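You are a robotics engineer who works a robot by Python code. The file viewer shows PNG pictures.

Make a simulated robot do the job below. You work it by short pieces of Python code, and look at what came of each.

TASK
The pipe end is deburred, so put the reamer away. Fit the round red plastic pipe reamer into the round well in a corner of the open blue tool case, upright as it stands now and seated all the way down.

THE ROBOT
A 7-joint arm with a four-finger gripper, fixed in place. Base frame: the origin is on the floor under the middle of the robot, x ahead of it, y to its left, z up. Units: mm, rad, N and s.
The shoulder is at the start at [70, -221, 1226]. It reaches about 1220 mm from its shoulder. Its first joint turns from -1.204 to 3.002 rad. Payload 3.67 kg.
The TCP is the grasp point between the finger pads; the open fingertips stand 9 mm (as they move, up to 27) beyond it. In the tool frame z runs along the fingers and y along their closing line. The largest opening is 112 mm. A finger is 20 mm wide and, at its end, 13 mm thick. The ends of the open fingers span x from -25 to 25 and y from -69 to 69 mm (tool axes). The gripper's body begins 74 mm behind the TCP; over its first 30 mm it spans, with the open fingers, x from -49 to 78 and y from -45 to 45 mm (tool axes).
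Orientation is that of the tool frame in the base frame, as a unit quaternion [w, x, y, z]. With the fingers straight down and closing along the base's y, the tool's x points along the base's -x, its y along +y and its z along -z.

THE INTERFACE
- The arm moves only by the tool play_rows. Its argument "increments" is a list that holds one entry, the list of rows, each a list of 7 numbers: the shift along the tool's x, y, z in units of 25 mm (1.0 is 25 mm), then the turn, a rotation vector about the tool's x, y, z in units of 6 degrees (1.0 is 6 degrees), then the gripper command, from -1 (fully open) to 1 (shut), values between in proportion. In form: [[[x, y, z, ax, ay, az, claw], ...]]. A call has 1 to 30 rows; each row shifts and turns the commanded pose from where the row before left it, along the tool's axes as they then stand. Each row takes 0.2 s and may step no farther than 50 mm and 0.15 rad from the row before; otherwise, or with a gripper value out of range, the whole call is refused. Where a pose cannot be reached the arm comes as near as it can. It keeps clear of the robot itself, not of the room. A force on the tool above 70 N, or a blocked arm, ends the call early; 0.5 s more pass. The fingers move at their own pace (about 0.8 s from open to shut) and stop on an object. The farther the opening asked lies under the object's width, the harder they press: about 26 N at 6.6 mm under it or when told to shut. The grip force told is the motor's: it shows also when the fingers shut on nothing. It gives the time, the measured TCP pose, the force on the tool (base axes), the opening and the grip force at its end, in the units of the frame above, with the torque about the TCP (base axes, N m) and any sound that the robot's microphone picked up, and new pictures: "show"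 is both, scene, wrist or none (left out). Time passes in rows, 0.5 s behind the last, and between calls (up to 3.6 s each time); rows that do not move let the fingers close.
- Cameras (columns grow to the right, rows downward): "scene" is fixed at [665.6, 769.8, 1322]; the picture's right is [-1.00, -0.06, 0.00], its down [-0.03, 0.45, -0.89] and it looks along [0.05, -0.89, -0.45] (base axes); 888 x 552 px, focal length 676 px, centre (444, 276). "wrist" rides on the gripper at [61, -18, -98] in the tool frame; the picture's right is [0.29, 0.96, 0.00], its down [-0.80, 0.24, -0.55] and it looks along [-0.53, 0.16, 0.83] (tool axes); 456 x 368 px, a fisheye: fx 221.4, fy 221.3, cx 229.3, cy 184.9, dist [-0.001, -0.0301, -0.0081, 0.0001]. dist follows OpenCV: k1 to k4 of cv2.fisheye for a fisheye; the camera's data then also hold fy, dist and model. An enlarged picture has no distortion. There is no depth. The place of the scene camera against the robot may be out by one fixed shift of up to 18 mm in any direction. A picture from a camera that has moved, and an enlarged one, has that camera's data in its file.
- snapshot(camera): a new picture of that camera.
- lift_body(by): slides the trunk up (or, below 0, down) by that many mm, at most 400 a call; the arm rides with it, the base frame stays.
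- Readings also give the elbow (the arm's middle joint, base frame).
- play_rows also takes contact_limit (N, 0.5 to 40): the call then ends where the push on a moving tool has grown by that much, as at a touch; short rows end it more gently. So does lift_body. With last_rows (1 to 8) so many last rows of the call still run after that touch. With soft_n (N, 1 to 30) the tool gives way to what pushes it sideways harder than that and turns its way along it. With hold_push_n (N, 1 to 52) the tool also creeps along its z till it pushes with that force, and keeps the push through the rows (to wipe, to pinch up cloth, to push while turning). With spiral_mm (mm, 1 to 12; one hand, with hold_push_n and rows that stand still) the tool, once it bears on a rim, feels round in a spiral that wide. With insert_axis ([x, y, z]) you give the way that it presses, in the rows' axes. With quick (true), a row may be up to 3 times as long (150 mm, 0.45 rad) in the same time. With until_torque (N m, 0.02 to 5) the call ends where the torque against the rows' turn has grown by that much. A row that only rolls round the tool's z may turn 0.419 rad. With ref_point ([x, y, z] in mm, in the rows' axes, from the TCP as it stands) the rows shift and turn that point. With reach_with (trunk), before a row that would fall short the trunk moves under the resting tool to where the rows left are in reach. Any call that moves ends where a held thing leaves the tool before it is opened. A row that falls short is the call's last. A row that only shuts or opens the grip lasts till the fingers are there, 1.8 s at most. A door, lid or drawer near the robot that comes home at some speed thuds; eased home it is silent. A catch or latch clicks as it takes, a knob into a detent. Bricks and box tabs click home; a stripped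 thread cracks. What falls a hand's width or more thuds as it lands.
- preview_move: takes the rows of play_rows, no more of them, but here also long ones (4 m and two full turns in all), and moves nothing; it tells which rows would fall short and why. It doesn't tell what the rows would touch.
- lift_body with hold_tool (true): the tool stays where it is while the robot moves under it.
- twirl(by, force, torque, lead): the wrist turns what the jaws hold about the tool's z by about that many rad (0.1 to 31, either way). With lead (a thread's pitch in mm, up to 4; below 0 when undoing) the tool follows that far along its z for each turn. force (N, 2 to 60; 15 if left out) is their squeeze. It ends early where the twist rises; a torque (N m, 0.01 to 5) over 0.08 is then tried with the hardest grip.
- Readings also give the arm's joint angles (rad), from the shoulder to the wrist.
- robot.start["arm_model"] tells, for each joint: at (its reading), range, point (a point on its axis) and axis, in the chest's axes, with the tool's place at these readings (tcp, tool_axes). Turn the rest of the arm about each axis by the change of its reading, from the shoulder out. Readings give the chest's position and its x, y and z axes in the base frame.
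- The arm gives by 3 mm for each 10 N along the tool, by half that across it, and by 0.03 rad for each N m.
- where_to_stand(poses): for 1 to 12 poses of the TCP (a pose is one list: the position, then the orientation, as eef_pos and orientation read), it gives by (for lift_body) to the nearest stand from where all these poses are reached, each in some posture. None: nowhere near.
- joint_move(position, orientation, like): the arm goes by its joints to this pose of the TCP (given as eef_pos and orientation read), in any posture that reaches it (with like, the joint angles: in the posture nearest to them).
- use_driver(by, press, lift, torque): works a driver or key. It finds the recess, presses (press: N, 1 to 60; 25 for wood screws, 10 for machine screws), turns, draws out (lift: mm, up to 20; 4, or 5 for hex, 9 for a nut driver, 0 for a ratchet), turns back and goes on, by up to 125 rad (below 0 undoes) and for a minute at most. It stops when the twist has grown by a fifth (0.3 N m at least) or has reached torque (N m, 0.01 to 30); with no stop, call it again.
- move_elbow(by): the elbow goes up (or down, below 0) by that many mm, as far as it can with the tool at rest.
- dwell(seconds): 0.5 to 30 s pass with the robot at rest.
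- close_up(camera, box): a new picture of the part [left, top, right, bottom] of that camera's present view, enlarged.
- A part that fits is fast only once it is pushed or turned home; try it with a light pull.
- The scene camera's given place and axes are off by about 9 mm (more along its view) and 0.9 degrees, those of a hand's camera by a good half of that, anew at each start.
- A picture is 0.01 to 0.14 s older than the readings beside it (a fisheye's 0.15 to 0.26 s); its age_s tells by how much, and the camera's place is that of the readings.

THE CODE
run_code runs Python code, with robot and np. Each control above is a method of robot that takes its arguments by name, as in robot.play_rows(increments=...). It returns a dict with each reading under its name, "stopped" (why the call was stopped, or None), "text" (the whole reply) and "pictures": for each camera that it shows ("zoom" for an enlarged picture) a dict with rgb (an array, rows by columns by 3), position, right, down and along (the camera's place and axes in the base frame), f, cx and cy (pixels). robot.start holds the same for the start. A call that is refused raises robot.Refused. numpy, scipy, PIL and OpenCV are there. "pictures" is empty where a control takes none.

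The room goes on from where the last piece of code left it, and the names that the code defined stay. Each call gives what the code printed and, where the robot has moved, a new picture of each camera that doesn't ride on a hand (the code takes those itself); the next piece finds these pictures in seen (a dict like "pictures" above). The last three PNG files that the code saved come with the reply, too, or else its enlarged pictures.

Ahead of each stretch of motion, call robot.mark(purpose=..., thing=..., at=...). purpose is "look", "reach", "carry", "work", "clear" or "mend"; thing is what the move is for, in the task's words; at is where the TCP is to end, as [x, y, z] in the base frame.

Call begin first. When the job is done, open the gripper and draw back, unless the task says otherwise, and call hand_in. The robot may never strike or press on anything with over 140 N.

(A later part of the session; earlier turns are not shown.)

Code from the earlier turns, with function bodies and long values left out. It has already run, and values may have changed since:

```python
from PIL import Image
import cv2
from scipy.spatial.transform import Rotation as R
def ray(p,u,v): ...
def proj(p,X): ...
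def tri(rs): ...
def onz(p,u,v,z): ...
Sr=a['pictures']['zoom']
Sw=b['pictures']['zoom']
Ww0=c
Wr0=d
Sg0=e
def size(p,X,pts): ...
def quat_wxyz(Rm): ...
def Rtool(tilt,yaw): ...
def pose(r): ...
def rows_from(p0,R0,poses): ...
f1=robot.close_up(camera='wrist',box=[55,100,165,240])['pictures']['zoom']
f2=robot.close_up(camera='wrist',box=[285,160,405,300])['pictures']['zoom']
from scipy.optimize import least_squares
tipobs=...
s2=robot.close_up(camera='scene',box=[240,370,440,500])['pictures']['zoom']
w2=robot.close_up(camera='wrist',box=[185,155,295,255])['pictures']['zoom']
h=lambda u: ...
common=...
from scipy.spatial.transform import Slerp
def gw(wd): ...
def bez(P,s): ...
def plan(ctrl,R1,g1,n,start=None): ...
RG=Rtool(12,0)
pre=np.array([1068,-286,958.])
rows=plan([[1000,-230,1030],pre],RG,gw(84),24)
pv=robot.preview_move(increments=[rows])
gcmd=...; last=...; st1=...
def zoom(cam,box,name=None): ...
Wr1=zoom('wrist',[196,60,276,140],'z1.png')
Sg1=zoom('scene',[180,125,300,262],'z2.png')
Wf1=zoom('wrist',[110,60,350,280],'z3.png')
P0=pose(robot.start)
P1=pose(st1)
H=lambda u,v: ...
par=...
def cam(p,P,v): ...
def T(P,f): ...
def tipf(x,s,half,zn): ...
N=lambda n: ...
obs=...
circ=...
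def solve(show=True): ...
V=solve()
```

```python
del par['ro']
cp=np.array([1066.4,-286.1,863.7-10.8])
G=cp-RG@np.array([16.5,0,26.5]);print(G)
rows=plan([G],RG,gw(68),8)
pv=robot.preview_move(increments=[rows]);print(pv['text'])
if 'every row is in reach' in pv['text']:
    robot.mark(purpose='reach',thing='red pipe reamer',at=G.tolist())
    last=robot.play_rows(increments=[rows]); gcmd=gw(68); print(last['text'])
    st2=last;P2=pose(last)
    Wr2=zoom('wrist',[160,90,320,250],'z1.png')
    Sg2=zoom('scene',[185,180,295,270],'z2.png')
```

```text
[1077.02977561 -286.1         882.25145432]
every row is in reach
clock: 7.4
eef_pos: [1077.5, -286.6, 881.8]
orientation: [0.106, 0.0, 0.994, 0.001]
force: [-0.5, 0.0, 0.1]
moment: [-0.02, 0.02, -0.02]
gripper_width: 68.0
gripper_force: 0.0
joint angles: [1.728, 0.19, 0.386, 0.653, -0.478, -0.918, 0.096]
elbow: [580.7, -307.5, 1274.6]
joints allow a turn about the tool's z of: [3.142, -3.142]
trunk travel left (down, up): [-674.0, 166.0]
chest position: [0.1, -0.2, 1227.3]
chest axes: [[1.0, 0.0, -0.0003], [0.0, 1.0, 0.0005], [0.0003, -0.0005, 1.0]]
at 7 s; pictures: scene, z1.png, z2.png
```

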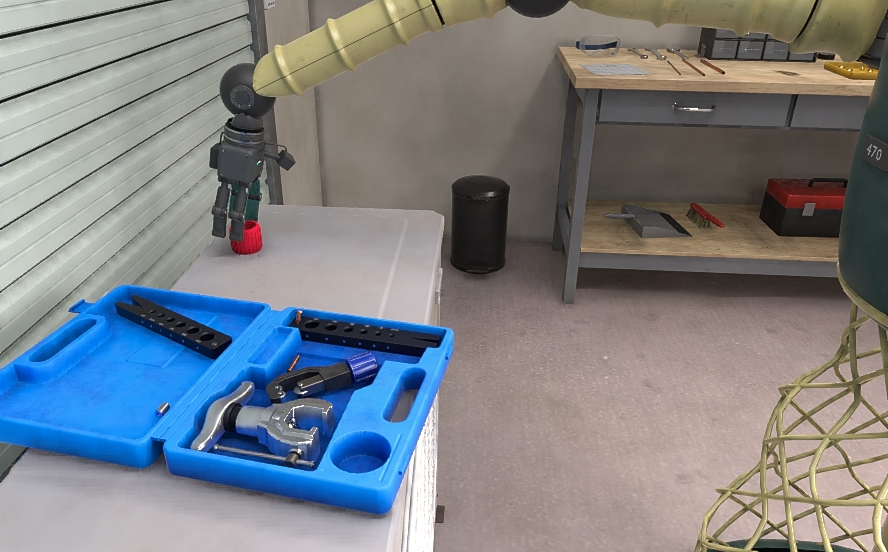

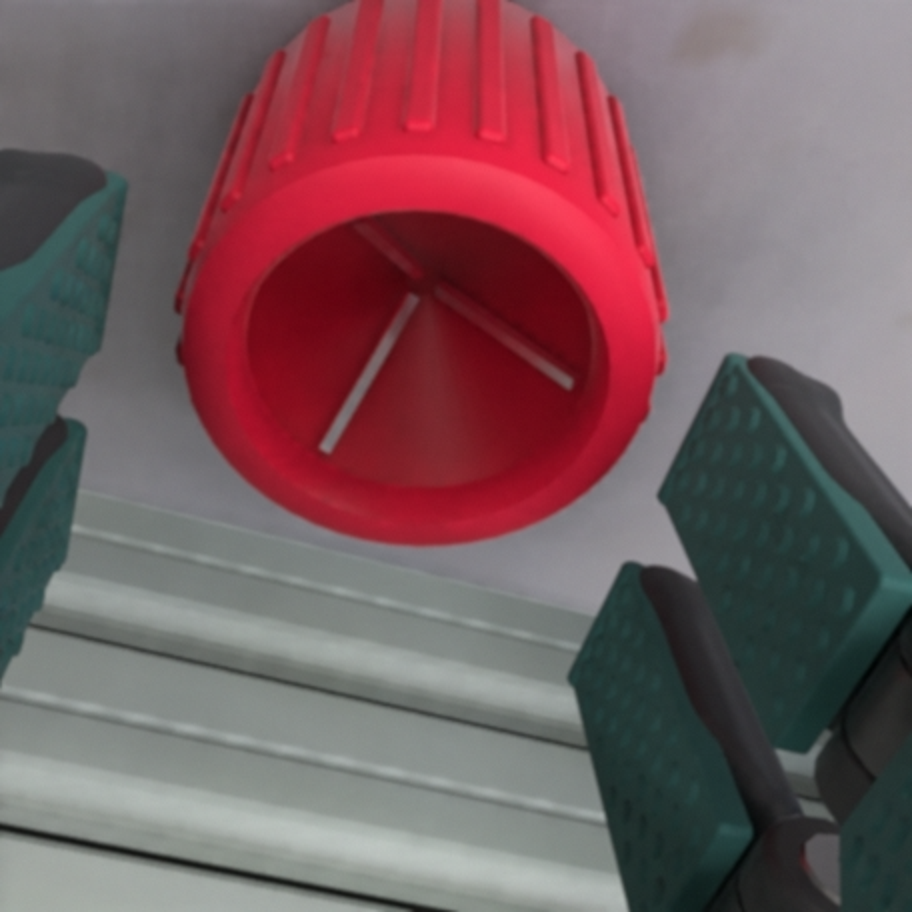

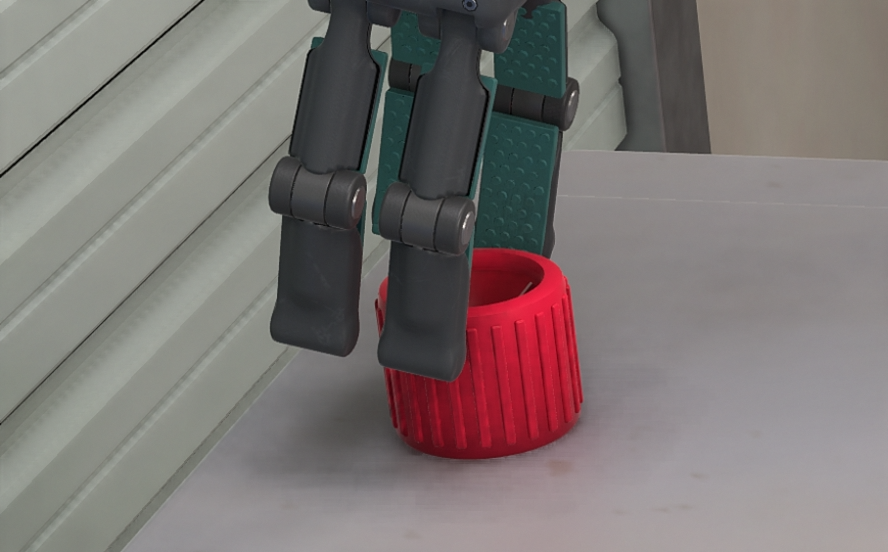

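```python
par['z68']=([24.7],[3])
for u,vv,x,s in [(128,181,25,-1),(100,350,5,-1),(87,425,-5,-1),(65,565,-25,-1),(728,353,25,1),(657,496,5,1),(624,563,-5,1),(567,680,-25,1)]:
    obs.append(('tip2',Wr2,P2,H(u,vv),T(P2,tipf(x,s,34,'z68')),.4))
obs+=[('blade',Wr2,P2,H(325,451),N('blade'),.4),('stain',Wr2,P2,H(720,38),N('stain'),1),('scr2',Sg2,None,(470,3.5),T(P2,N('scr2')),.6)]
for uv,x in[((310,349),-15),((417,375),15)]:
    obs.append(('tipo',Sg2,None,uv,T(P2,lambda v,x=x:[x,34+v['tipo'][0],v['z68'][0]+v['tipo'][1]]),.8))
for n,u1,u2 in[('blade2',(634,601),(572,385)),('rib',(449,247),(419,125))]:
    par[n]=([1060,-280,859],None); obs+=[(n,Wr1,P1,H(*u1),N(n),.4),(n,Wr2,P2,H(*u2),N(n),.4)]
circ.append(('rin',Wr2,P2,[H(425,208),H(610,355),H(425,515),H(234,355)],'rc','rr',.5))
V=solve()
print('reamer top in tool',P2[1].T@(V['rc']-P2[0]))
print('tip at shut',P2[0]+P2[1]@[16.5,0,26.5])
```

```text
st [-9.  16.9  7. ] [1.9 4.1 2.9]
sr [ 0.0002  0.0141 -0.0005] [0.0024 0.0027 0.0026]
wt [ 1.  -1.2  4.4] [0.3 0.3 0.8]
wr [0.0047 0.0109 0.0047] [0.002  0.0021 0.0013]
z112 [8.9] [0.6]
z83 [21.4] [0.7]
dy [0.4] [0.2]
dx [0.2] [0.1]
scr1 [-18.4  43.7 -85.8] [0.8 2.2 1.3]
scr2 [ 19.6  43.9 -85.8] [0.7 2.  1.2]
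tipo [11.1  0.7] [1.1 0.5]
rc [1065.7 -286.3  862.8] [0.4 0.2 0.8]
rr [20.3] [0.2]
blade [1082.2 -293.1  858. ] [0.5 0.3 0.9]
stain [1036.5 -258.7  817.6] [0.7 0.7 1.3]
wc [767.7 257.8 853. ] [1.1 0.9 1.8]
wrad [31.5] [0.4]
wb [768.1 257.5 822.2] [1.1 0.8 2.1]
wbr [27.6] [0.7]
c0 [818.1 228.8 855.1] [1.4 0.9 1.8]
c1 [813.8 206.5 858.1] [1.3 0.9 1.8]
c2 [792.3 157.1 852. ] [1.2 0.9 1.8]
c3 [730.4 228.8 852.8] [1.  0.9 1.9]
c4 [741.3 296.9 852.7] [1.1 1.1 1.9]
c5 [816.5 268.9 841.7] [1.4 1.  1.9]
z68 [25.3] [0.7]
blade2 [1064.4 -268.8  856.9] [1.4 0.7 2.6]
rib [1041.9 -293.9  854.4] [1.7 0.5 4.4]
[('prior st', 1.9), ('prior sr', 1.2), ('prior wt', 1.0), ('prior wr', 1.8), ('prior z112', 0.2), ('prior z83', 0.5), ('prior dy', 0.7), ('prior dx', 0.4), ('prior scr1', 0.7), ('prior scr2', 0.4), ('prior tipo', 1.1), ('prior z68', 0.2), ('tip0', 0.6), ('tip0', 1.5), ('tip0', 0.7), ('tip0', 1.4), ('tip0', 1.2), ('tip0', 1.9), ('tip0', 0.8), ('tip0', 1.8), ('tip1', 1.7), ('tip1', 0.3), ('tip1', 1.2), ('tip1', 0.3), ('tip1', 1.7), ('tip1', 1.7), ('tip1', 3.0), ('tip1', 2.1), ('sp', 0.9), ('sp', 0.6), ('scr1', 0.2), ('scr2', 0.7), ('scr1', 0.3), ('scr2', 0.1), ('tipo', 1.1), ('tipo', 0.8), ('tipo', 1.0), ('tipo', 0.5), ('blade', 0.5), ('blade', 0.2), ('blade', 0.7), ('stain', 0.1), ('stain', 0.2), ('rc', 0.9), ('c0', 1.0), ('c0', 1.0), ('c1', 0.3), ('c1', 0.3), ('c2', 0.4), ('c2', 0.4), ('c3', 0.6), ('c3', 0.6), ('c4', 0.0), ('c4', 0.0), ('c5', 0.3), ('c5', 0.3), ('tip2', 1.4), ('tip2', 1.1), ('tip2', 1.6), ('tip2', 1.9), ('tip2', 1.8), ('tip2', 1.3), ('tip2', 1.0), ('tip2', 0.7), ('blade', 0.4), ('stain', 0.2), ('scr2', 0.7), ('tipo', 0.6), ('tipo', 0.9), ('blade2', 0.1), ('blade2', 0.1), ('rib', 0.2), ('rib', 0.2), ('rin', 1.5), ('rin', 1.3), ('well', 0.6), ('well', 0.7), ('wb', 0.9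), ('wb', 1.0), ('rin', 2.5)]
reamer top in tool [15.5384865   0.30371701 16.04967698]
tip at shut [1066.95941249 -286.54377913  852.41645266]
at 7 s; pictures: none, as the robot has not moved
```

```python
robot.mark(purpose='reach',thing='red pipe reamer',at=P2[0].tolist())
last=robot.play_rows(increments=[[[0,0,0,0,0,0,1]]]); gcmd=1.0; print(last['text'])
st3=last;P3=pose(last)
Wr3=zoom('wrist',[160,80,320,240],'z1.png')
Sg3=zoom('scene',[185,180,295,270],'z2.png')
```

```text
clock: 8.5
eef_pos: [1075.7, -285.5, 880.7]
orientation: [0.105, 0.0, 0.994, -0.002]
force: [-1.1, 0.0, 1.6]
mean force: [-0.22, -0.23, 0.71]
moment: [0.01, 0.0, 0.01]
gripper_width: 52.5
gripper_force: 25.0
joint angles: [1.73, 0.188, 0.38, 0.654, -0.48, -0.918, 0.099]
elbow: [585.1, -307.2, 1274.5]
joints allow a turn about the tool's z of: [3.142, -3.142]
trunk travel left (down, up): [-674.0, 166.0]
chest position: [0.1, -0.1, 1227.3]
chest axes: [[1.0, 0.0, -0.0002], [0.0, 1.0, 0.0004], [0.0002, -0.0004, 1.0]]
at 9 s; pictures: scene, z1.png, z2.png
```

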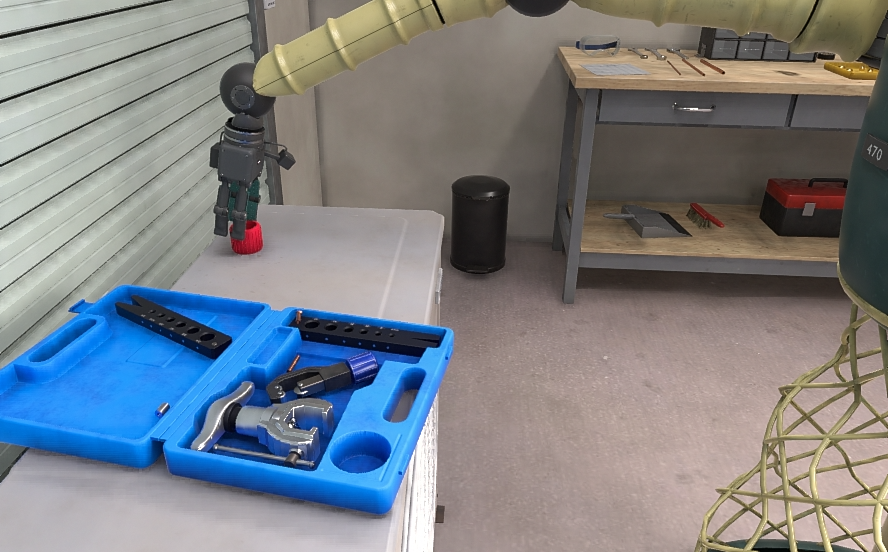

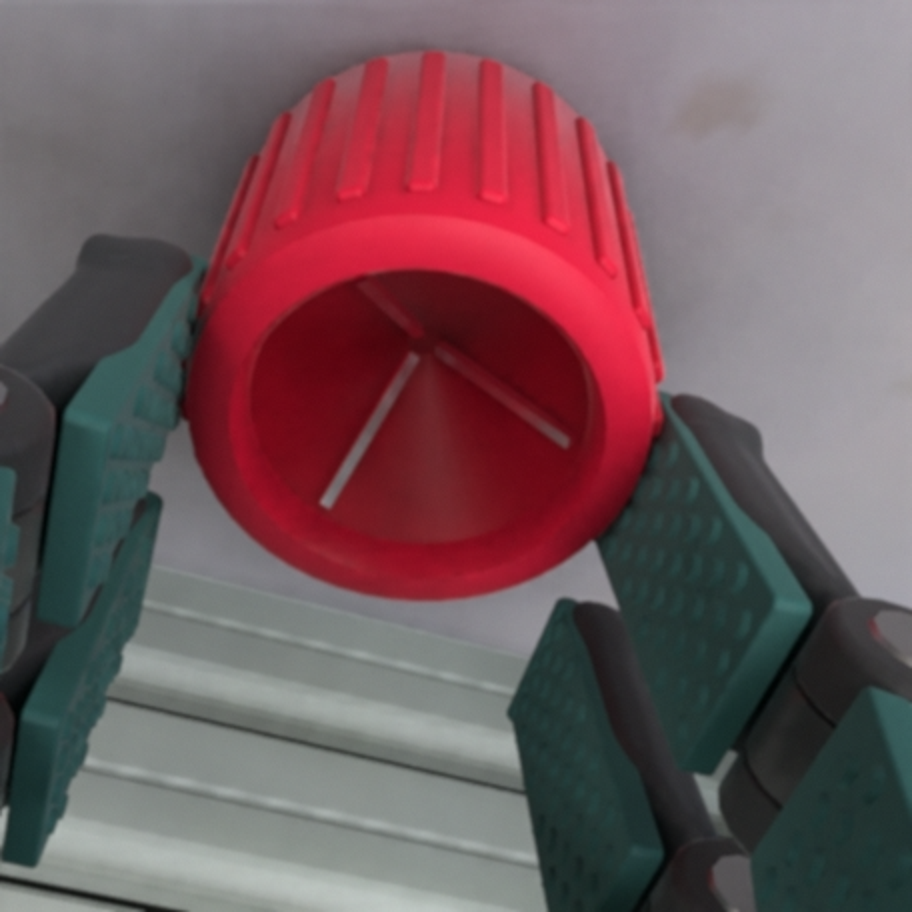

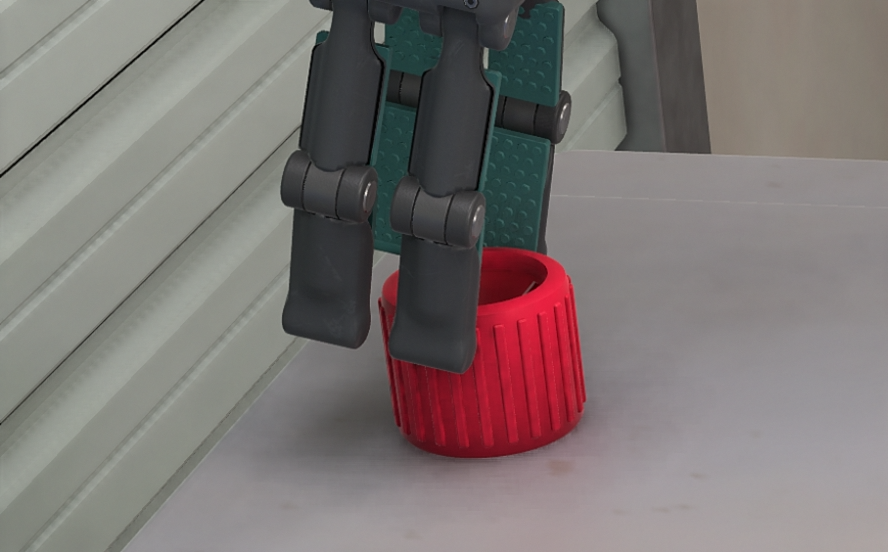

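```python
rt=np.array([15.5,0.1,16.3])  # reamer top centre in tool
well=np.array([767.9,257.6,853.5])
hov=well+[0,0,45+22]-RG@rt;print(hov)
ctrl=[[1070,-286,1020],[hov[0],hov[1],1035],hov]
for s in np.linspace(0,1,11): print(np.round(bez([P3[0]]+ctrl,s)))
rows=plan(ctrl,RG,1,30)
print(max(np.linalg.norm(r[:3])*25 for r in rows))
pv=robot.preview_move(increments=[rows]);print(pv['text'])
if 'every row is in reach' in pv['text']:
    robot.mark(purpose='carry',thing='red pipe reamer',at=hov.tolist())
    last=robot.play_rows(increments=[rows]); print(last['text'])
    st4=last;P4=pose(last)
    Wr4=zoom('wrist',[160,80,320,240])
    Ww4=zoom('wrist',[155,40,325,210],'z1.png')
    Sg4=zoom('scene',[270,350,450,490],'z2.png')
```

```text
[779.67232725 257.5        939.6664371 ]
[1076. -286.  881.]
[1066. -270.  919.]
[1043. -229.  949.]
[1009. -168.  973.]
[969. -95. 989.]
[926. -14. 998.]
[ 882.   66. 1000.]
[843. 140. 995.]
[810. 201. 984.]
[788. 242. 965.]
[780. 258. 940.]
35.47797218217521
every row is in reach
clock: 14.9
eef_pos: [783.1, 258.9, 939.1]
orientation: [0.106, 0.001, 0.994, 0.0]
force: [-0.2, -0.4, -0.8]
moment: [-0.03, -0.04, 0.0]
gripper_width: 52.5
gripper_force: 25.8
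joint angles: [2.093, -0.283, 0.668, 1.361, -0.859, -0.764, 1.183]
elbow: [511.8, -56.0, 1445.0]
joints allow a turn about the tool's z of: [0.524, -4.363]
trunk travel left (down, up): [-674.0, 166.0]
chest position: [0.0, -0.7, 1225.3]
chest axes: [[1.0, 0.0, -0.0002], [0.0, 1.0, 0.0002], [0.0002, -0.0002, 1.0]]
at 15 s; pictures: scene, z1.png, z2.png
```

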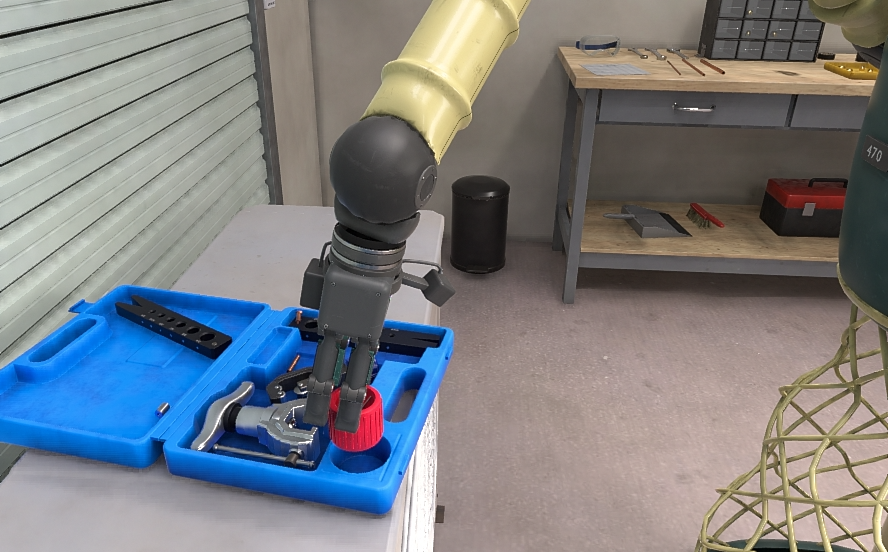

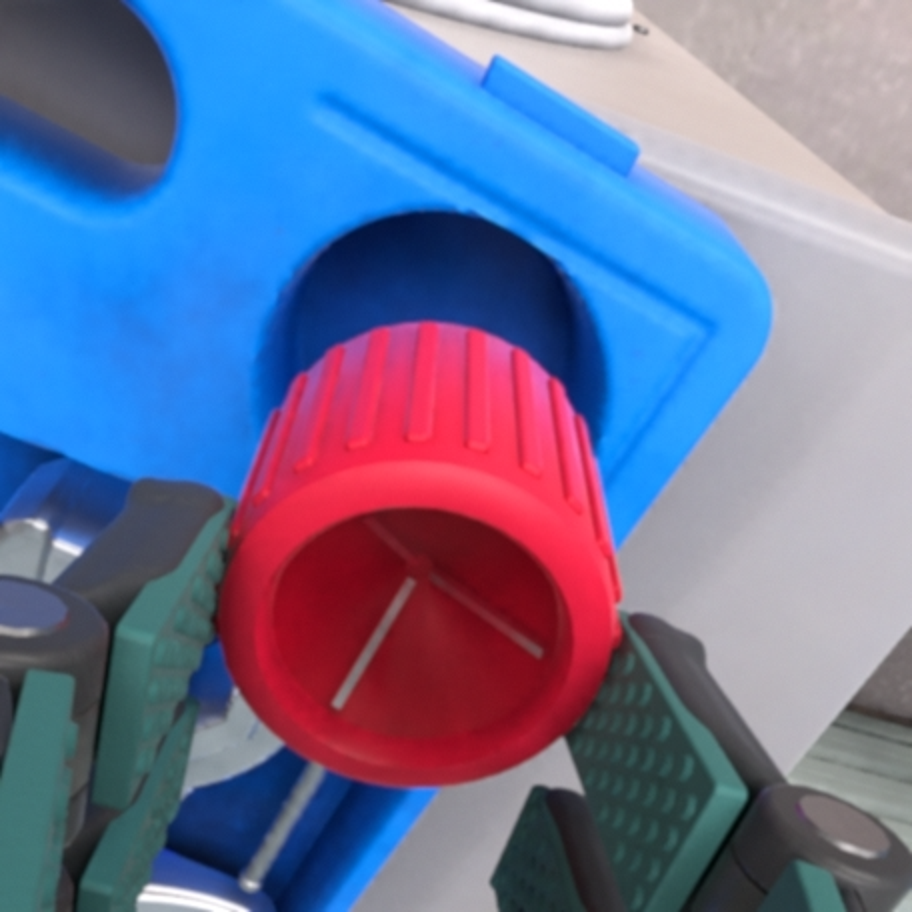

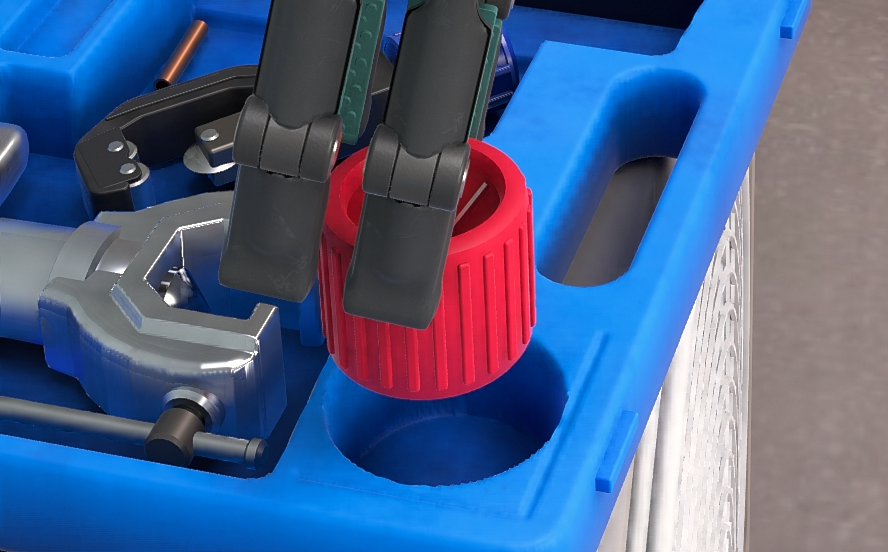

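```python
def redmask(p):
    a=p['rgb'].astype(int); return (a[...,0]-a[...,1]>45)&(a[...,0]>70)
for p in (Wr3,Wr4):
    m=redmask(p); ys,xs=np.nonzero(m); print(m.sum(),xs.mean(),ys.mean(),ys.min(),ys.max())
Ww4b=zoom('wrist',[195,65,285,145],'z1.png')
Sg4b=zoom('scene',[300,385,420,480],'z2.png')
Sg4c=zoom('scene',[290,260,420,440],'z3.png')
```

```text
50687 213.53159587270898 166.081815850218 25 300
51385 213.18610489442443 166.04658947163568 24 299
at 15 s; pictures: z1.png, z2.png, z3.png
```

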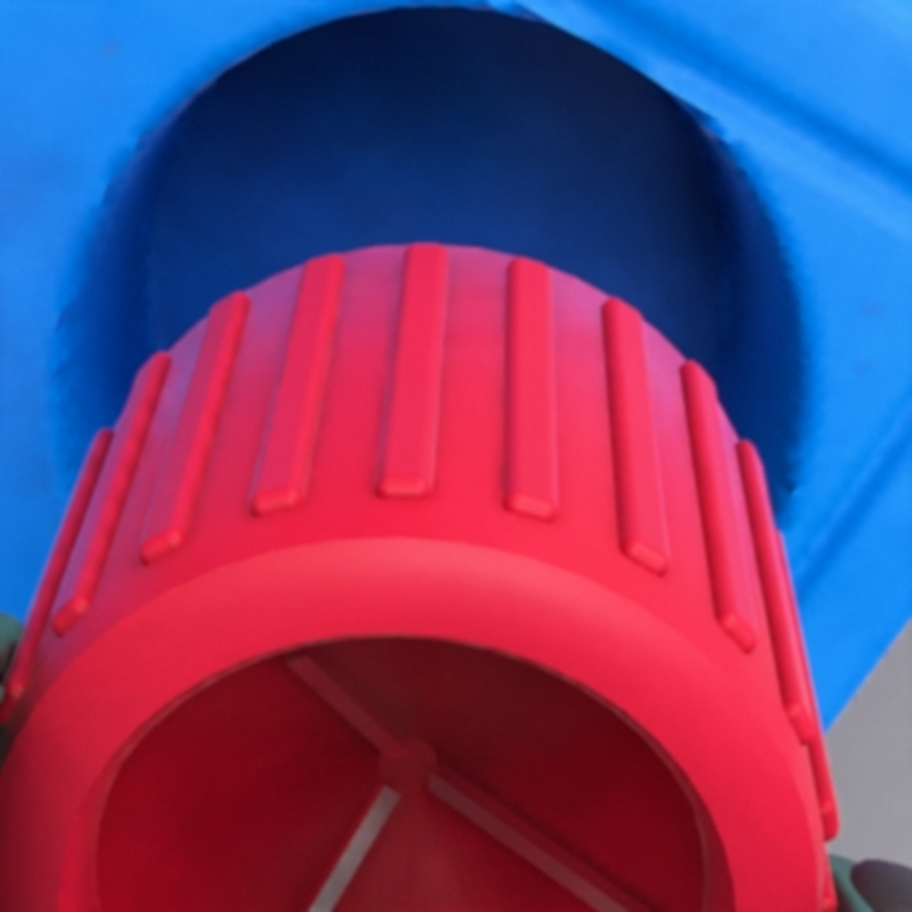

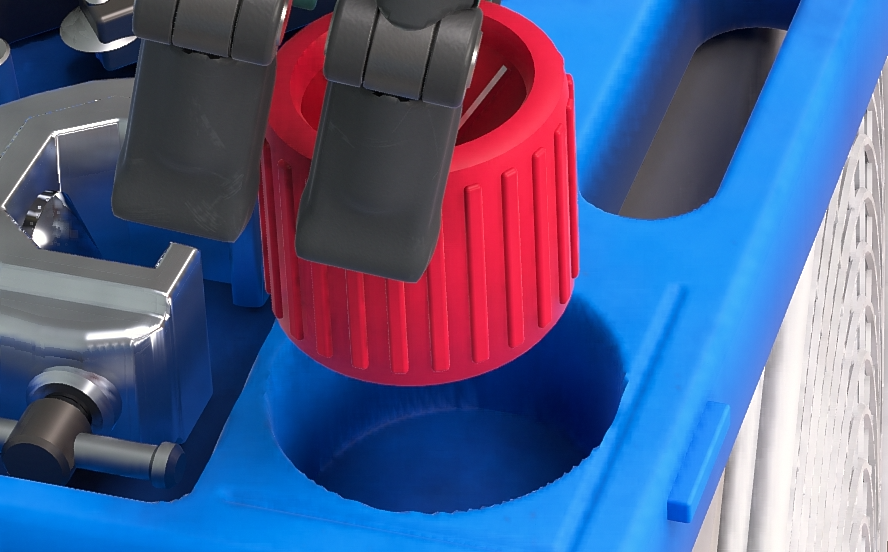

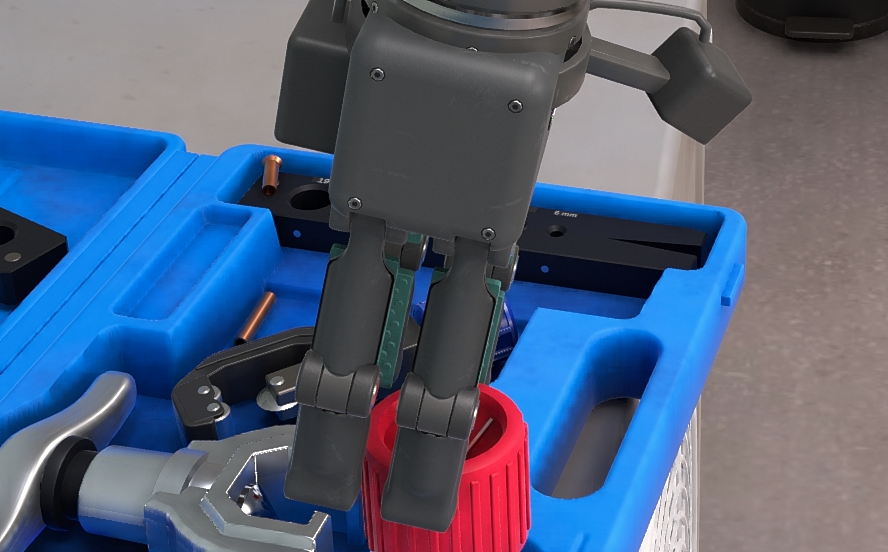

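```python
PN={id(P0):'p0',id(P1):'p1',id(P2):'p2',id(P4):'p4'}
for n in PN.values(): par[n]=([0,0,0],[.8]*3)
def cam(p,P,v):
    q=dict(p)
    if P is None:
        dR=R.from_rotvec(v['sr']).as_matrix(); q['position']=p['position']+v['st']
    else:
        dR=R.from_rotvec(P[1]@v['wr']).as_matrix(); q['position']=p['position']+P[1]@v['wt']+(v[PN[id(P)]] if id(P) in PN else 0)
    for k in('right','down','along'): q[k]=dR@p[k]
    return q
par['z52']=([26.5],[.7])
obs+=[('scr1',Sg4c,None,(354.5,203.5),T(P4,N('scr1')),.4),('scr2',Sg4c,None,(488,233.5),T(P4,N('scr2')),.4)]
for uv,x in[((175,231),-15),((357,271),15)]:
    obs.append(('tipo',Sg4b,None,uv,T(P4,lambda v,x=x:[x,26.25+v['tipo'][0],v['z52'][0]+v['tipo'][1]]),.8))
picpose={id(f1):'p0',id(f2):'p0',id(Sg0):'p0',id(Wf1):'p1',id(Sg1):'p1',id(Wr2):'p2',id(Sg2):'p2',id(Sg4b):'p4',id(Sg4c):'p4'}
obs=[(l,p,P,uv,(lambda v,f=f,n=picpose[id(p)]:f(v)+v[n]),s) if l in('tip0','tip1','tip2','sp','scr1','scr2','tipo') else (l,p,P,uv,f,s) for l,p,P,uv,f,s in obs]
for n,a1,a2,a3 in[('t1',(495,55),(730,405),(623,86)),('t2',(640,150),(690,505),(740,145))]:
    par[n]=([715,250,853],None); obs+=[(n,Ww4,P4,H(*a1),N(n),.5),(n,Sg4b,None,a2,N(n),.5),(n,w2,P0,H(*a3),N(n),1.5)]
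par['b4']=([770,276,915],None); obs+=[('b4',Ww4,P4,H(540,654),N('b4'),.3),('b4',Sg4b,None,(504,67),N('b4'),.3)]
obs+=[('c3',Ww4,P4,H(320,103),N('c3'),1),('c4',Ww4,P4,H(712,326),N('c4'),1)]
par['rc4']=([771,259,920],None); par['wrad2']=([30],None)
circ+=[('rin4',Ww4,P4,[H(418,507),H(574,622),H(416,761),H(260,620)],'rc4','rr',.5),('rin4',Sg4b,None,[(289,100),(305,58),(535,68),(515,31),(510,119),(460,145),(312,132)],'rc4','rr',.5),
       ('well4',Ww4b,P4,[H(450,4),H(330,15),H(200,88),H(105,190),H(55,345),H(72,470),H(600,48),H(725,140),H(805,330),H(795,490)],'wc','wrad',.8)]
V=solve()
print('reamer top in tool',P4[1].T@(V['rc4']-P4[0]-V['p4']))
print('offset well - reamer',V['wc']-V['rc4'],V['wb']-V['rc4'])
def overlay(p,P,circles,name,sc=1):
    im=np.array(Image.fromarray(p['rgb']).resize((p['rgb'].shape[1]*sc,p['rgb'].shape[0]*sc),Image.BICUBIC)); q=cam(p,P,V)
    t=np.linspace(0,2*np.pi,72,endpoint=False)
    for c,r,col in circles:
        for u,v in proj(q,np.array(c)+r*np.c_[np.cos(t),np.sin(t),0*t]): cv2.circle(im,(int(round((u+.5)*sc-.5)),int(round((v+.5)*sc-.5))),1,col,-1)
    Image.fromarray(im).save(name)
C=[(V['wc'],V['wrad'][0],(255,255,0)),(V['wb'],V['wbr'][0],(0,255,0)),(V['rc4'],V['rr'][0],(255,255,255)),(V['rc4']-[0,0,5],26.8,(255,255,255)),(V['rc4']-[0,0,40],26.8,(0,255,255))]
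overlay(Sg4b,None,C,'z1.png');overlay(Ww4,P4,C,'z2.png',2);overlay(Ww0,P0,C[:2],'z3.png',2)
```

```text
st [-7.5 14.8  7.7] [1.7 2.5 2.3]
sr [ 0.0012  0.0127 -0.0021] [0.0023 0.0032 0.0016]
wt [ 1.6 -1.2  5.9] [0.4 0.4 0.7]
wr [0.0034 0.0021 0.0056] [0.0024 0.0029 0.0015]
z112 [9.1] [0.5]
z83 [21.3] [0.6]
dy [0.1] [0.2]
dx [0.2] [0.1]
scr1 [-19.4  40.3 -86.1] [0.6 1.7 1.1]
scr2 [ 18.6  39.2 -85.4] [0.5 1.5 1.1]
tipo [9.7 0.1] [1.  0.5]
rc [1065.6 -286.3  863.9] [0.7 0.6 0.9]
rr [20.2] [0.1]
blade [1081.8 -293.   859.3] [0.8 0.6 1. ]
stain [1037.  -259.   818.7] [0.9 0.9 1.4]
wc [768.3 257.  854.2] [0.9 0.7 1.3]
wrad [31.5] [0.3]
wb [769.4 257.  823.7] [0.9 0.8 1.6]
wbr [27.5] [0.7]
c0 [818.9 228.4 856.7] [1.1 1.  1.5]
c1 [814.5 206.2 859.6] [1.1 1.  1.5]
c2 [793.1 157.1 853.6] [1.  1.  1.5]
c3 [731.  228.3 854.2] [0.9 0.8 1.5]
c4 [741.9 296.4 854.2] [0.9 0.9 1.4]
c5 [817.4 268.4 843.3] [1.1 1.  1.5]
z68 [25.3] [0.6]
blade2 [1064.  -269.3  858.7] [1.6 0.9 2.8]
rib [1041.4 -294.   857.5] [1.9 0.7 4.7]
p0 [ 0.1 -0.2 -0.6] [0.6 0.7 0.7]
p1 [-0.5 -0.2 -0.2] [0.6 0.6 0.6]
p2 [0.6 0.2 0.3] [0.6 0.6 0.6]
p4 [-0.1  0.2  0.4] [0.6 0.6 0.7]
z52 [26.2] [0.6]
t1 [719.  250.9 847. ] [0.8 0.8 1.4]
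t2 [723.4 276.2 847.1] [0.8 0.8 1.3]
b4 [755.3 269.2 934.3] [0.7 0.7 1. ]
rc4 [771.3 257.8 920.9] [0.7 0.7 1. ]
wrad2 [-160487.8] [0.]
[('prior st', 1.7), ('prior sr', 1.1), ('prior wt', 1.3), ('prior wr', 1.0), ('prior z112', 0.2), ('prior z83', 0.5), ('prior dy', 0.1), ('prior dx', 0.5), ('prior scr1', 1.6), ('prior scr2', 2.0), ('prior tipo', 0.9), ('prior z68', 0.2), ('prior p0', 0.8), ('prior p1', 0.7), ('prior p2', 0.9), ('prior p4', 0.6), ('prior z52', 0.5), ('tip0', 1.1), ('tip0', 1.8), ('tip0', 1.0), ('tip0', 1.3), ('tip0', 0.9), ('tip0', 1.7), ('tip0', 0.9), ('tip0', 2.1), ('tip1', 1.4), ('tip1', 0.7), ('tip1', 0.6), ('tip1', 0.9), ('tip1', 2.0), ('tip1', 1.8), ('tip1', 2.9), ('tip1', 2.0), ('sp', 1.0), ('sp', 0.9), ('scr1', 0.2), ('scr2', 0.6), ('scr1', 0.8), ('scr2', 1.0), ('tipo', 0.8), ('tipo', 0.7), ('tipo', 0.8), ('tipo', 0.3), ('blade', 0.3), ('blade', 0.5), ('blade', 1.6), ('stain', 0.2), ('stain', 0.4), ('rc', 0.1), ('c0', 1.0), ('c0', 1.0), ('c1', 0.4), ('c1', 0.4), ('c2', 0.5), ('c2', 0.5), ('c3', 1.1), ('c3', 0.2), ('c4', 0.7), ('c4', 0.6), ('c5', 0.3), ('c5', 0.3), ('tip2', 1.3), ('tip2', 1.1), ('tip2', 1.8), ('tip2', 1.8), ('tip2', 1.5), ('tip2', 1.2), ('tip2', 1.2), ('tip2', 1.0), ('blade', 0.3), ('stain', 0.3), ('scr2', 2.1), ('tipo', 1.2), ('tipo', 1.4), ('blade2', 0.1), ('blade2', 0.1), ('rib', 0.1), ('rib', 0.1), ('scr1', 0.8), ('scr2', 1.1), ('tipo', 0.6), ('tipo', 0.8), ('t1', 1.3), ('t1', 1.4), ('t1', 0.4), ('t2', 1.1), ('t2', 1.0), ('t2', 0.3), ('b4', 5.8), ('b4', 5.8), ('c3', 1.2), ('c4', 1.5), ('rin', 1.1), ('rin', 1.1), ('well', 0.9), ('well', 1.0), ('wb', 1.0), ('wb', 1.1), ('rin', 2.5), ('rin4', 2.2), ('rin4', 2.9), ('well4', 1.4)]
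reamer top in tool [15.38813935 -1.2599865  15.71826203]
offset well - reamer [ -2.94009672  -0.86587616 -66.68410145] [ -1.91409801  -0.8872287  -97.17248549]
at 15 s; pictures: z1.png, z2.png, z3.png
```

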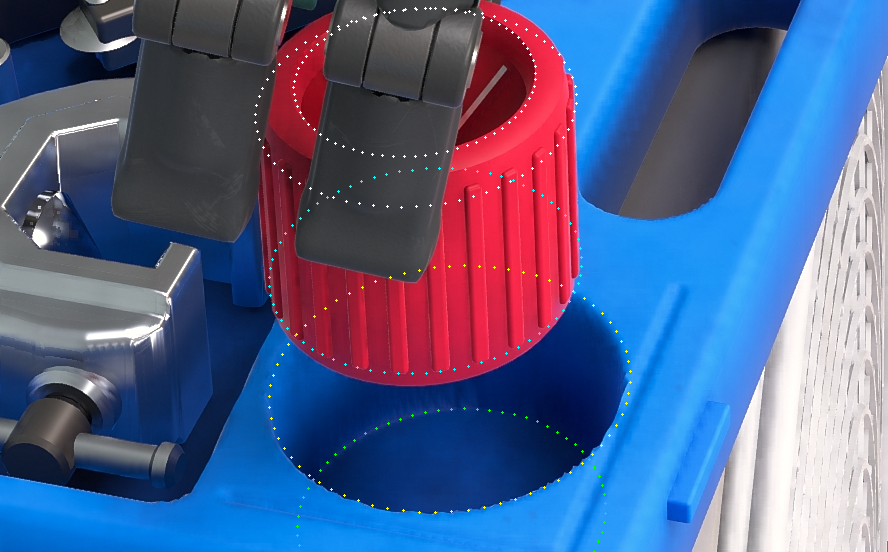

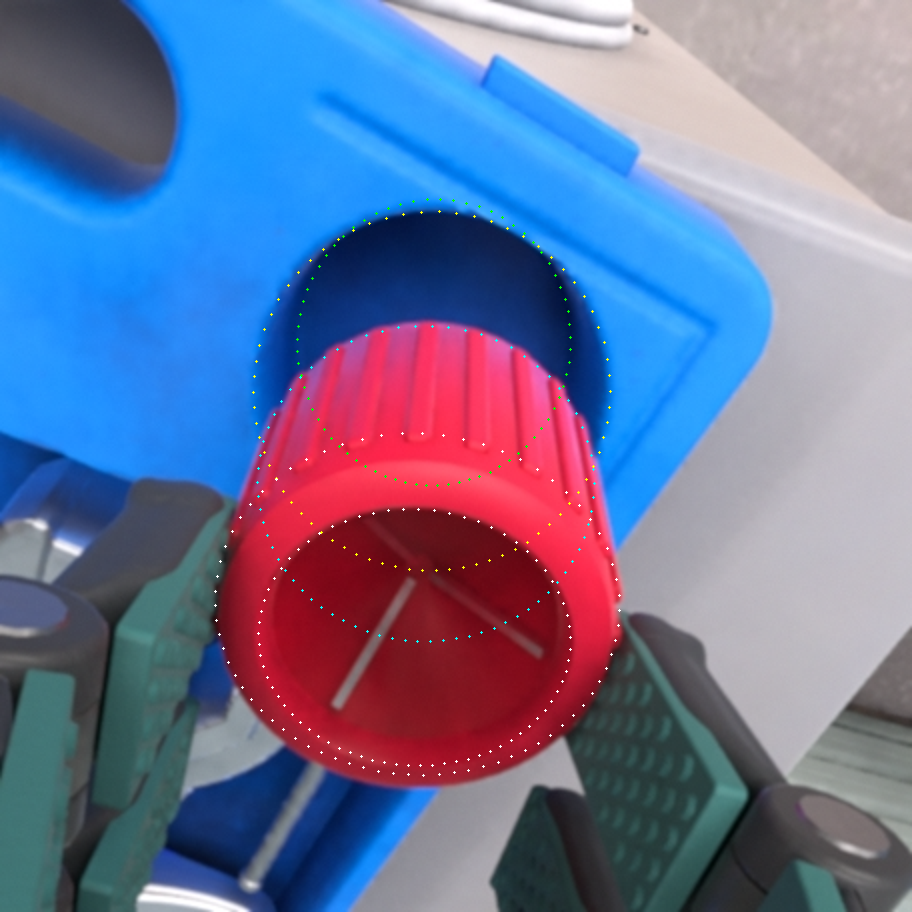

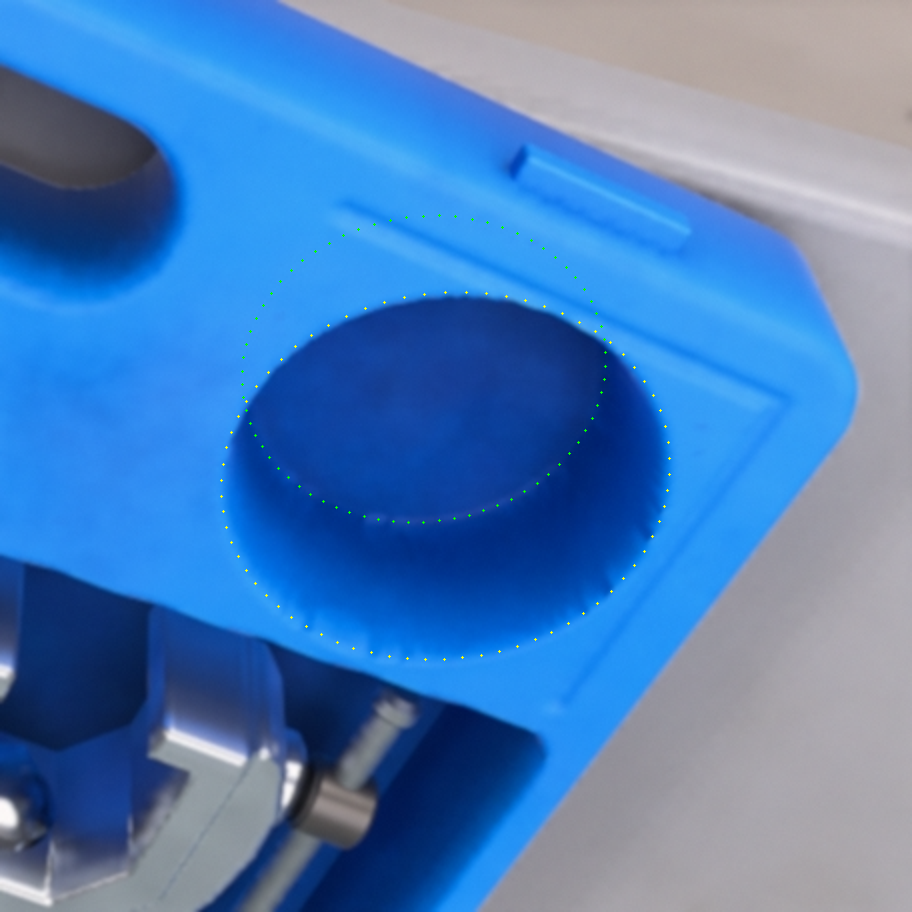

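```python
obs=[o for o in obs if o[0]!='b4']; del par['b4'],par['wrad2']
V=solve(False)
print(V['wc'],V['wb'],V['rc4'],V['p4'],V['rc'],V['stain'])
print('reamer top in tool',P4[1].T@(V['rc4']-P4[0]-V['p4']))
print('offset well - reamer',V['wc']-V['rc4'],V['wb']-V['rc4'])
print(R.from_matrix(P4[1]@P3[1].T).as_rotvec(),R.from_matrix(P4[1]@P2[1].T).as_rotvec())
```

```text
[768.90474166 257.18065214 852.43911769] [769.48778474 257.31909036 821.85661801] [771.52887196 258.48094954 920.1015572 ] [0.26735283 0.24964365 0.65941908] [1065.74875847 -286.35228234  863.34148403] [1037.01656646 -258.88592166  818.01558291]
reamer top in tool [15.71637463 -0.69641529 16.71941652]
offset well - reamer [ -2.6241303   -1.30029739 -67.66243951] [ -2.04108722  -1.16185918 -98.2449392 ]
[ 0.00418949 -0.00199366 -0.0015653 ] [-1.77729268e-03  2.00145573e-06 -2.20160130e-03]
at 15 s; pictures: none, as the robot has not moved
```

```python
dz=[3,5,5,5,5,5,5,5,4,3,2.5,2,1.5,1,1,1,1,1,1]
zs=np.cumsum(dz);print(zs[-1])
ps=[(P4[0]+np.array([-2.3,-1.2,0])*min(1,z/13)-[0,0,z],P4[1],1) for z in zs]
rows=rows_from(P4[0],P4[1],ps)
pv=robot.preview_move(increments=[rows]);print(pv['text'])
if 'every row is in reach' in pv['text']:
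    robot.mark(purpose='carry',thing='red pipe reamer',at=(P4[0]+[-2.3,-1.2,-53]).tolist())
    last=robot.play_rows(increments=[rows],contact_limit=6); print(last['text'])
    st5=last;P5=pose(last)
    Wr5=zoom('wrist',[160,80,320,240])
    Ww5=zoom('wrist',[155,60,325,230],'z1.png')
    Sg5=zoom('scene',[295,395,425,495],'z2.png')
    m=redmask(Wr5); ys,xs=np.nonzero(m); print(m.sum(),xs.mean(),ys.mean(),ys.min(),ys.max())
```

```text
57.0
every row is in reach
clock: 19.0
eef_pos: [780.1, 257.7, 888.4]
orientation: [0.106, 0.001, 0.994, 0.0]
force: [0.7, 0.8, 1.3]
moment: [-0.01, 0.01, 0.01]
gripper_width: 52.5
gripper_force: 25.5
joint angles: [2.012, -0.29, 0.656, 1.347, -0.942, -0.735, 1.241]
elbow: [529.4, -50.6, 1412.3]
joints allow a turn about the tool's z of: [0.524, -4.363]
trunk travel left (down, up): [-673.0, 167.0]
chest position: [-0.1, -0.5, 1224.8]
chest axes: [[1.0, 0.0, -0.0001], [0.0, 1.0, 0.0], [0.0001, 0.0, 1.0]]
stopped in row 18: the force on the tool changed by as much as was asked; the commanded pose now lies on the row's line, as far along as the tool got
46319 212.51207927632288 178.85403398173537 53 319
at 19 s; pictures: scene, z1.png, z2.png
```

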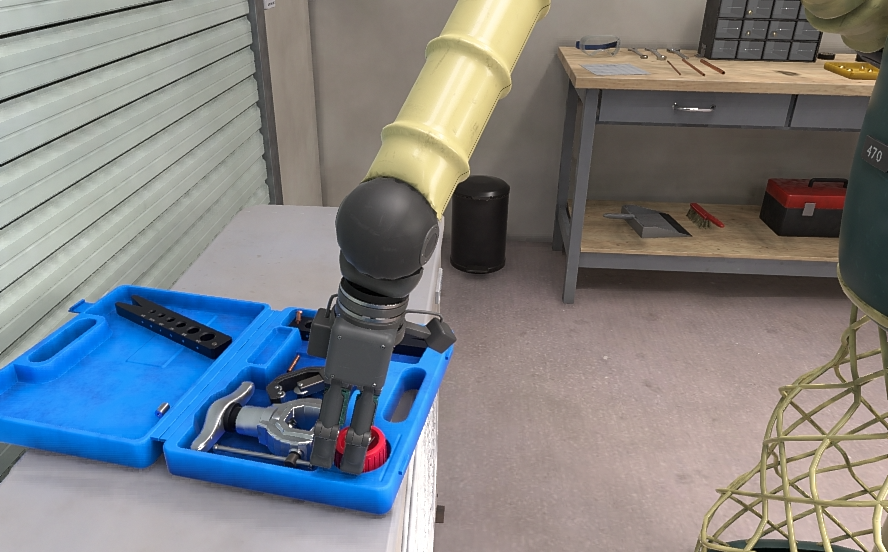

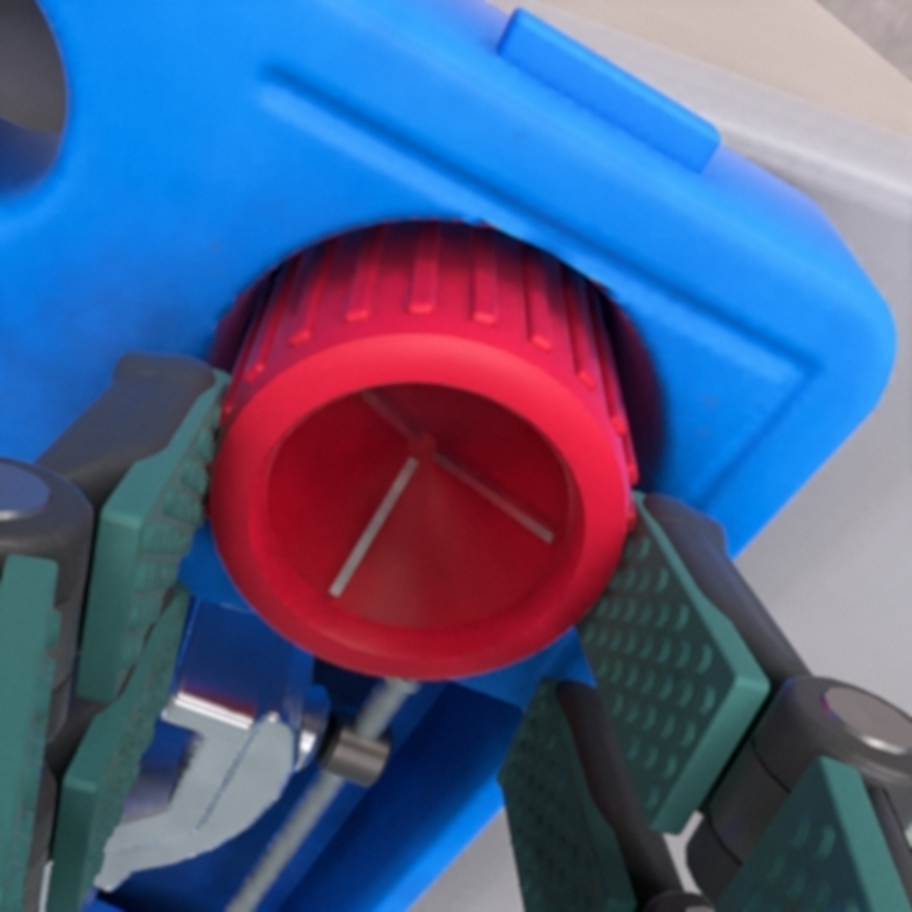

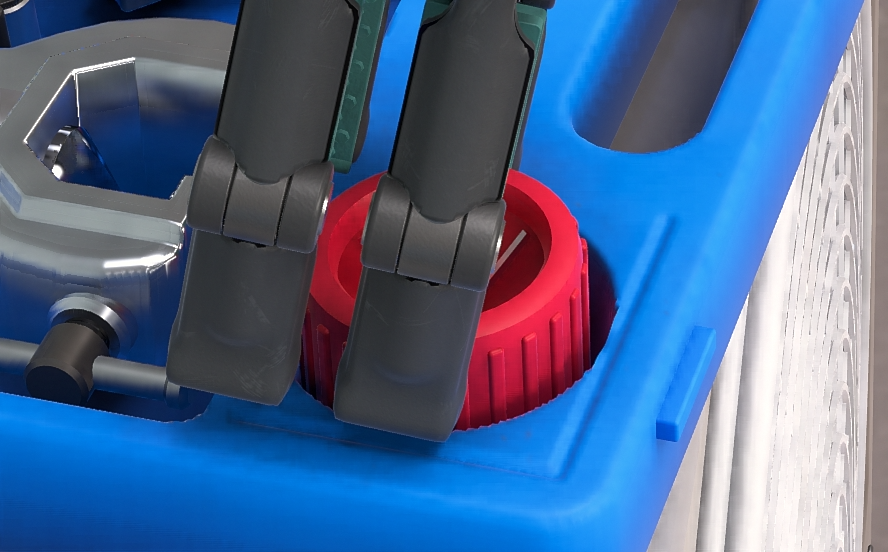

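```python
ax=(P5[1].T@[0,0,-1.]).tolist();print(ax)
robot.mark(purpose='work',thing='red pipe reamer',at=(P5[0]-[0,0,1]).tolist())
last=robot.play_rows(increments=[[[0,0,0,0,0,0,1]]*6],hold_push_n=15,insert_axis=ax); print(last['text'])
st6=last;P6=pose(last)
Wr6=zoom('wrist',[160,80,320,240])
Ww6=zoom('wrist',[155,60,325,230],'z1.png')
Sg6=zoom('scene',[295,395,425,495],'z2.png')
m=redmask(Wr6); ys,xs=np.nonzero(m); print(m.sum(),xs.mean(),ys.mean(),ys.min(),ys.max())
```

```text
[0.2108813107128882, -0.0002121542361296662, 0.9775116509702552]
clock: 20.4
eef_pos: [780.1, 258.0, 888.2]
orientation: [0.105, 0.001, 0.995, -0.002]
force: [2.9, 0.3, 15.3]
mean force: [0.4, 0.53, 11.74]
moment: [-0.25, 0.17, 0.02]
gripper_width: 52.5
gripper_force: 25.8
joint angles: [2.011, -0.293, 0.654, 1.34, -0.939, -0.74, 1.236]
elbow: [527.5, -50.1, 1407.5]
joints allow a turn about the tool's z of: [0.524, -4.363]
trunk travel left (down, up): [-673.0, 167.0]
chest position: [-1.7, 0.1, 1225.4]
chest axes: [[1.0, 0.0, 0.0007], [0.0, 1.0, 0.0004], [-0.0007, -0.0004, 1.0]]
46068 212.49398714943126 179.2566423547799 53 318
at 20 s; pictures: scene, z1.png, z2.png
```

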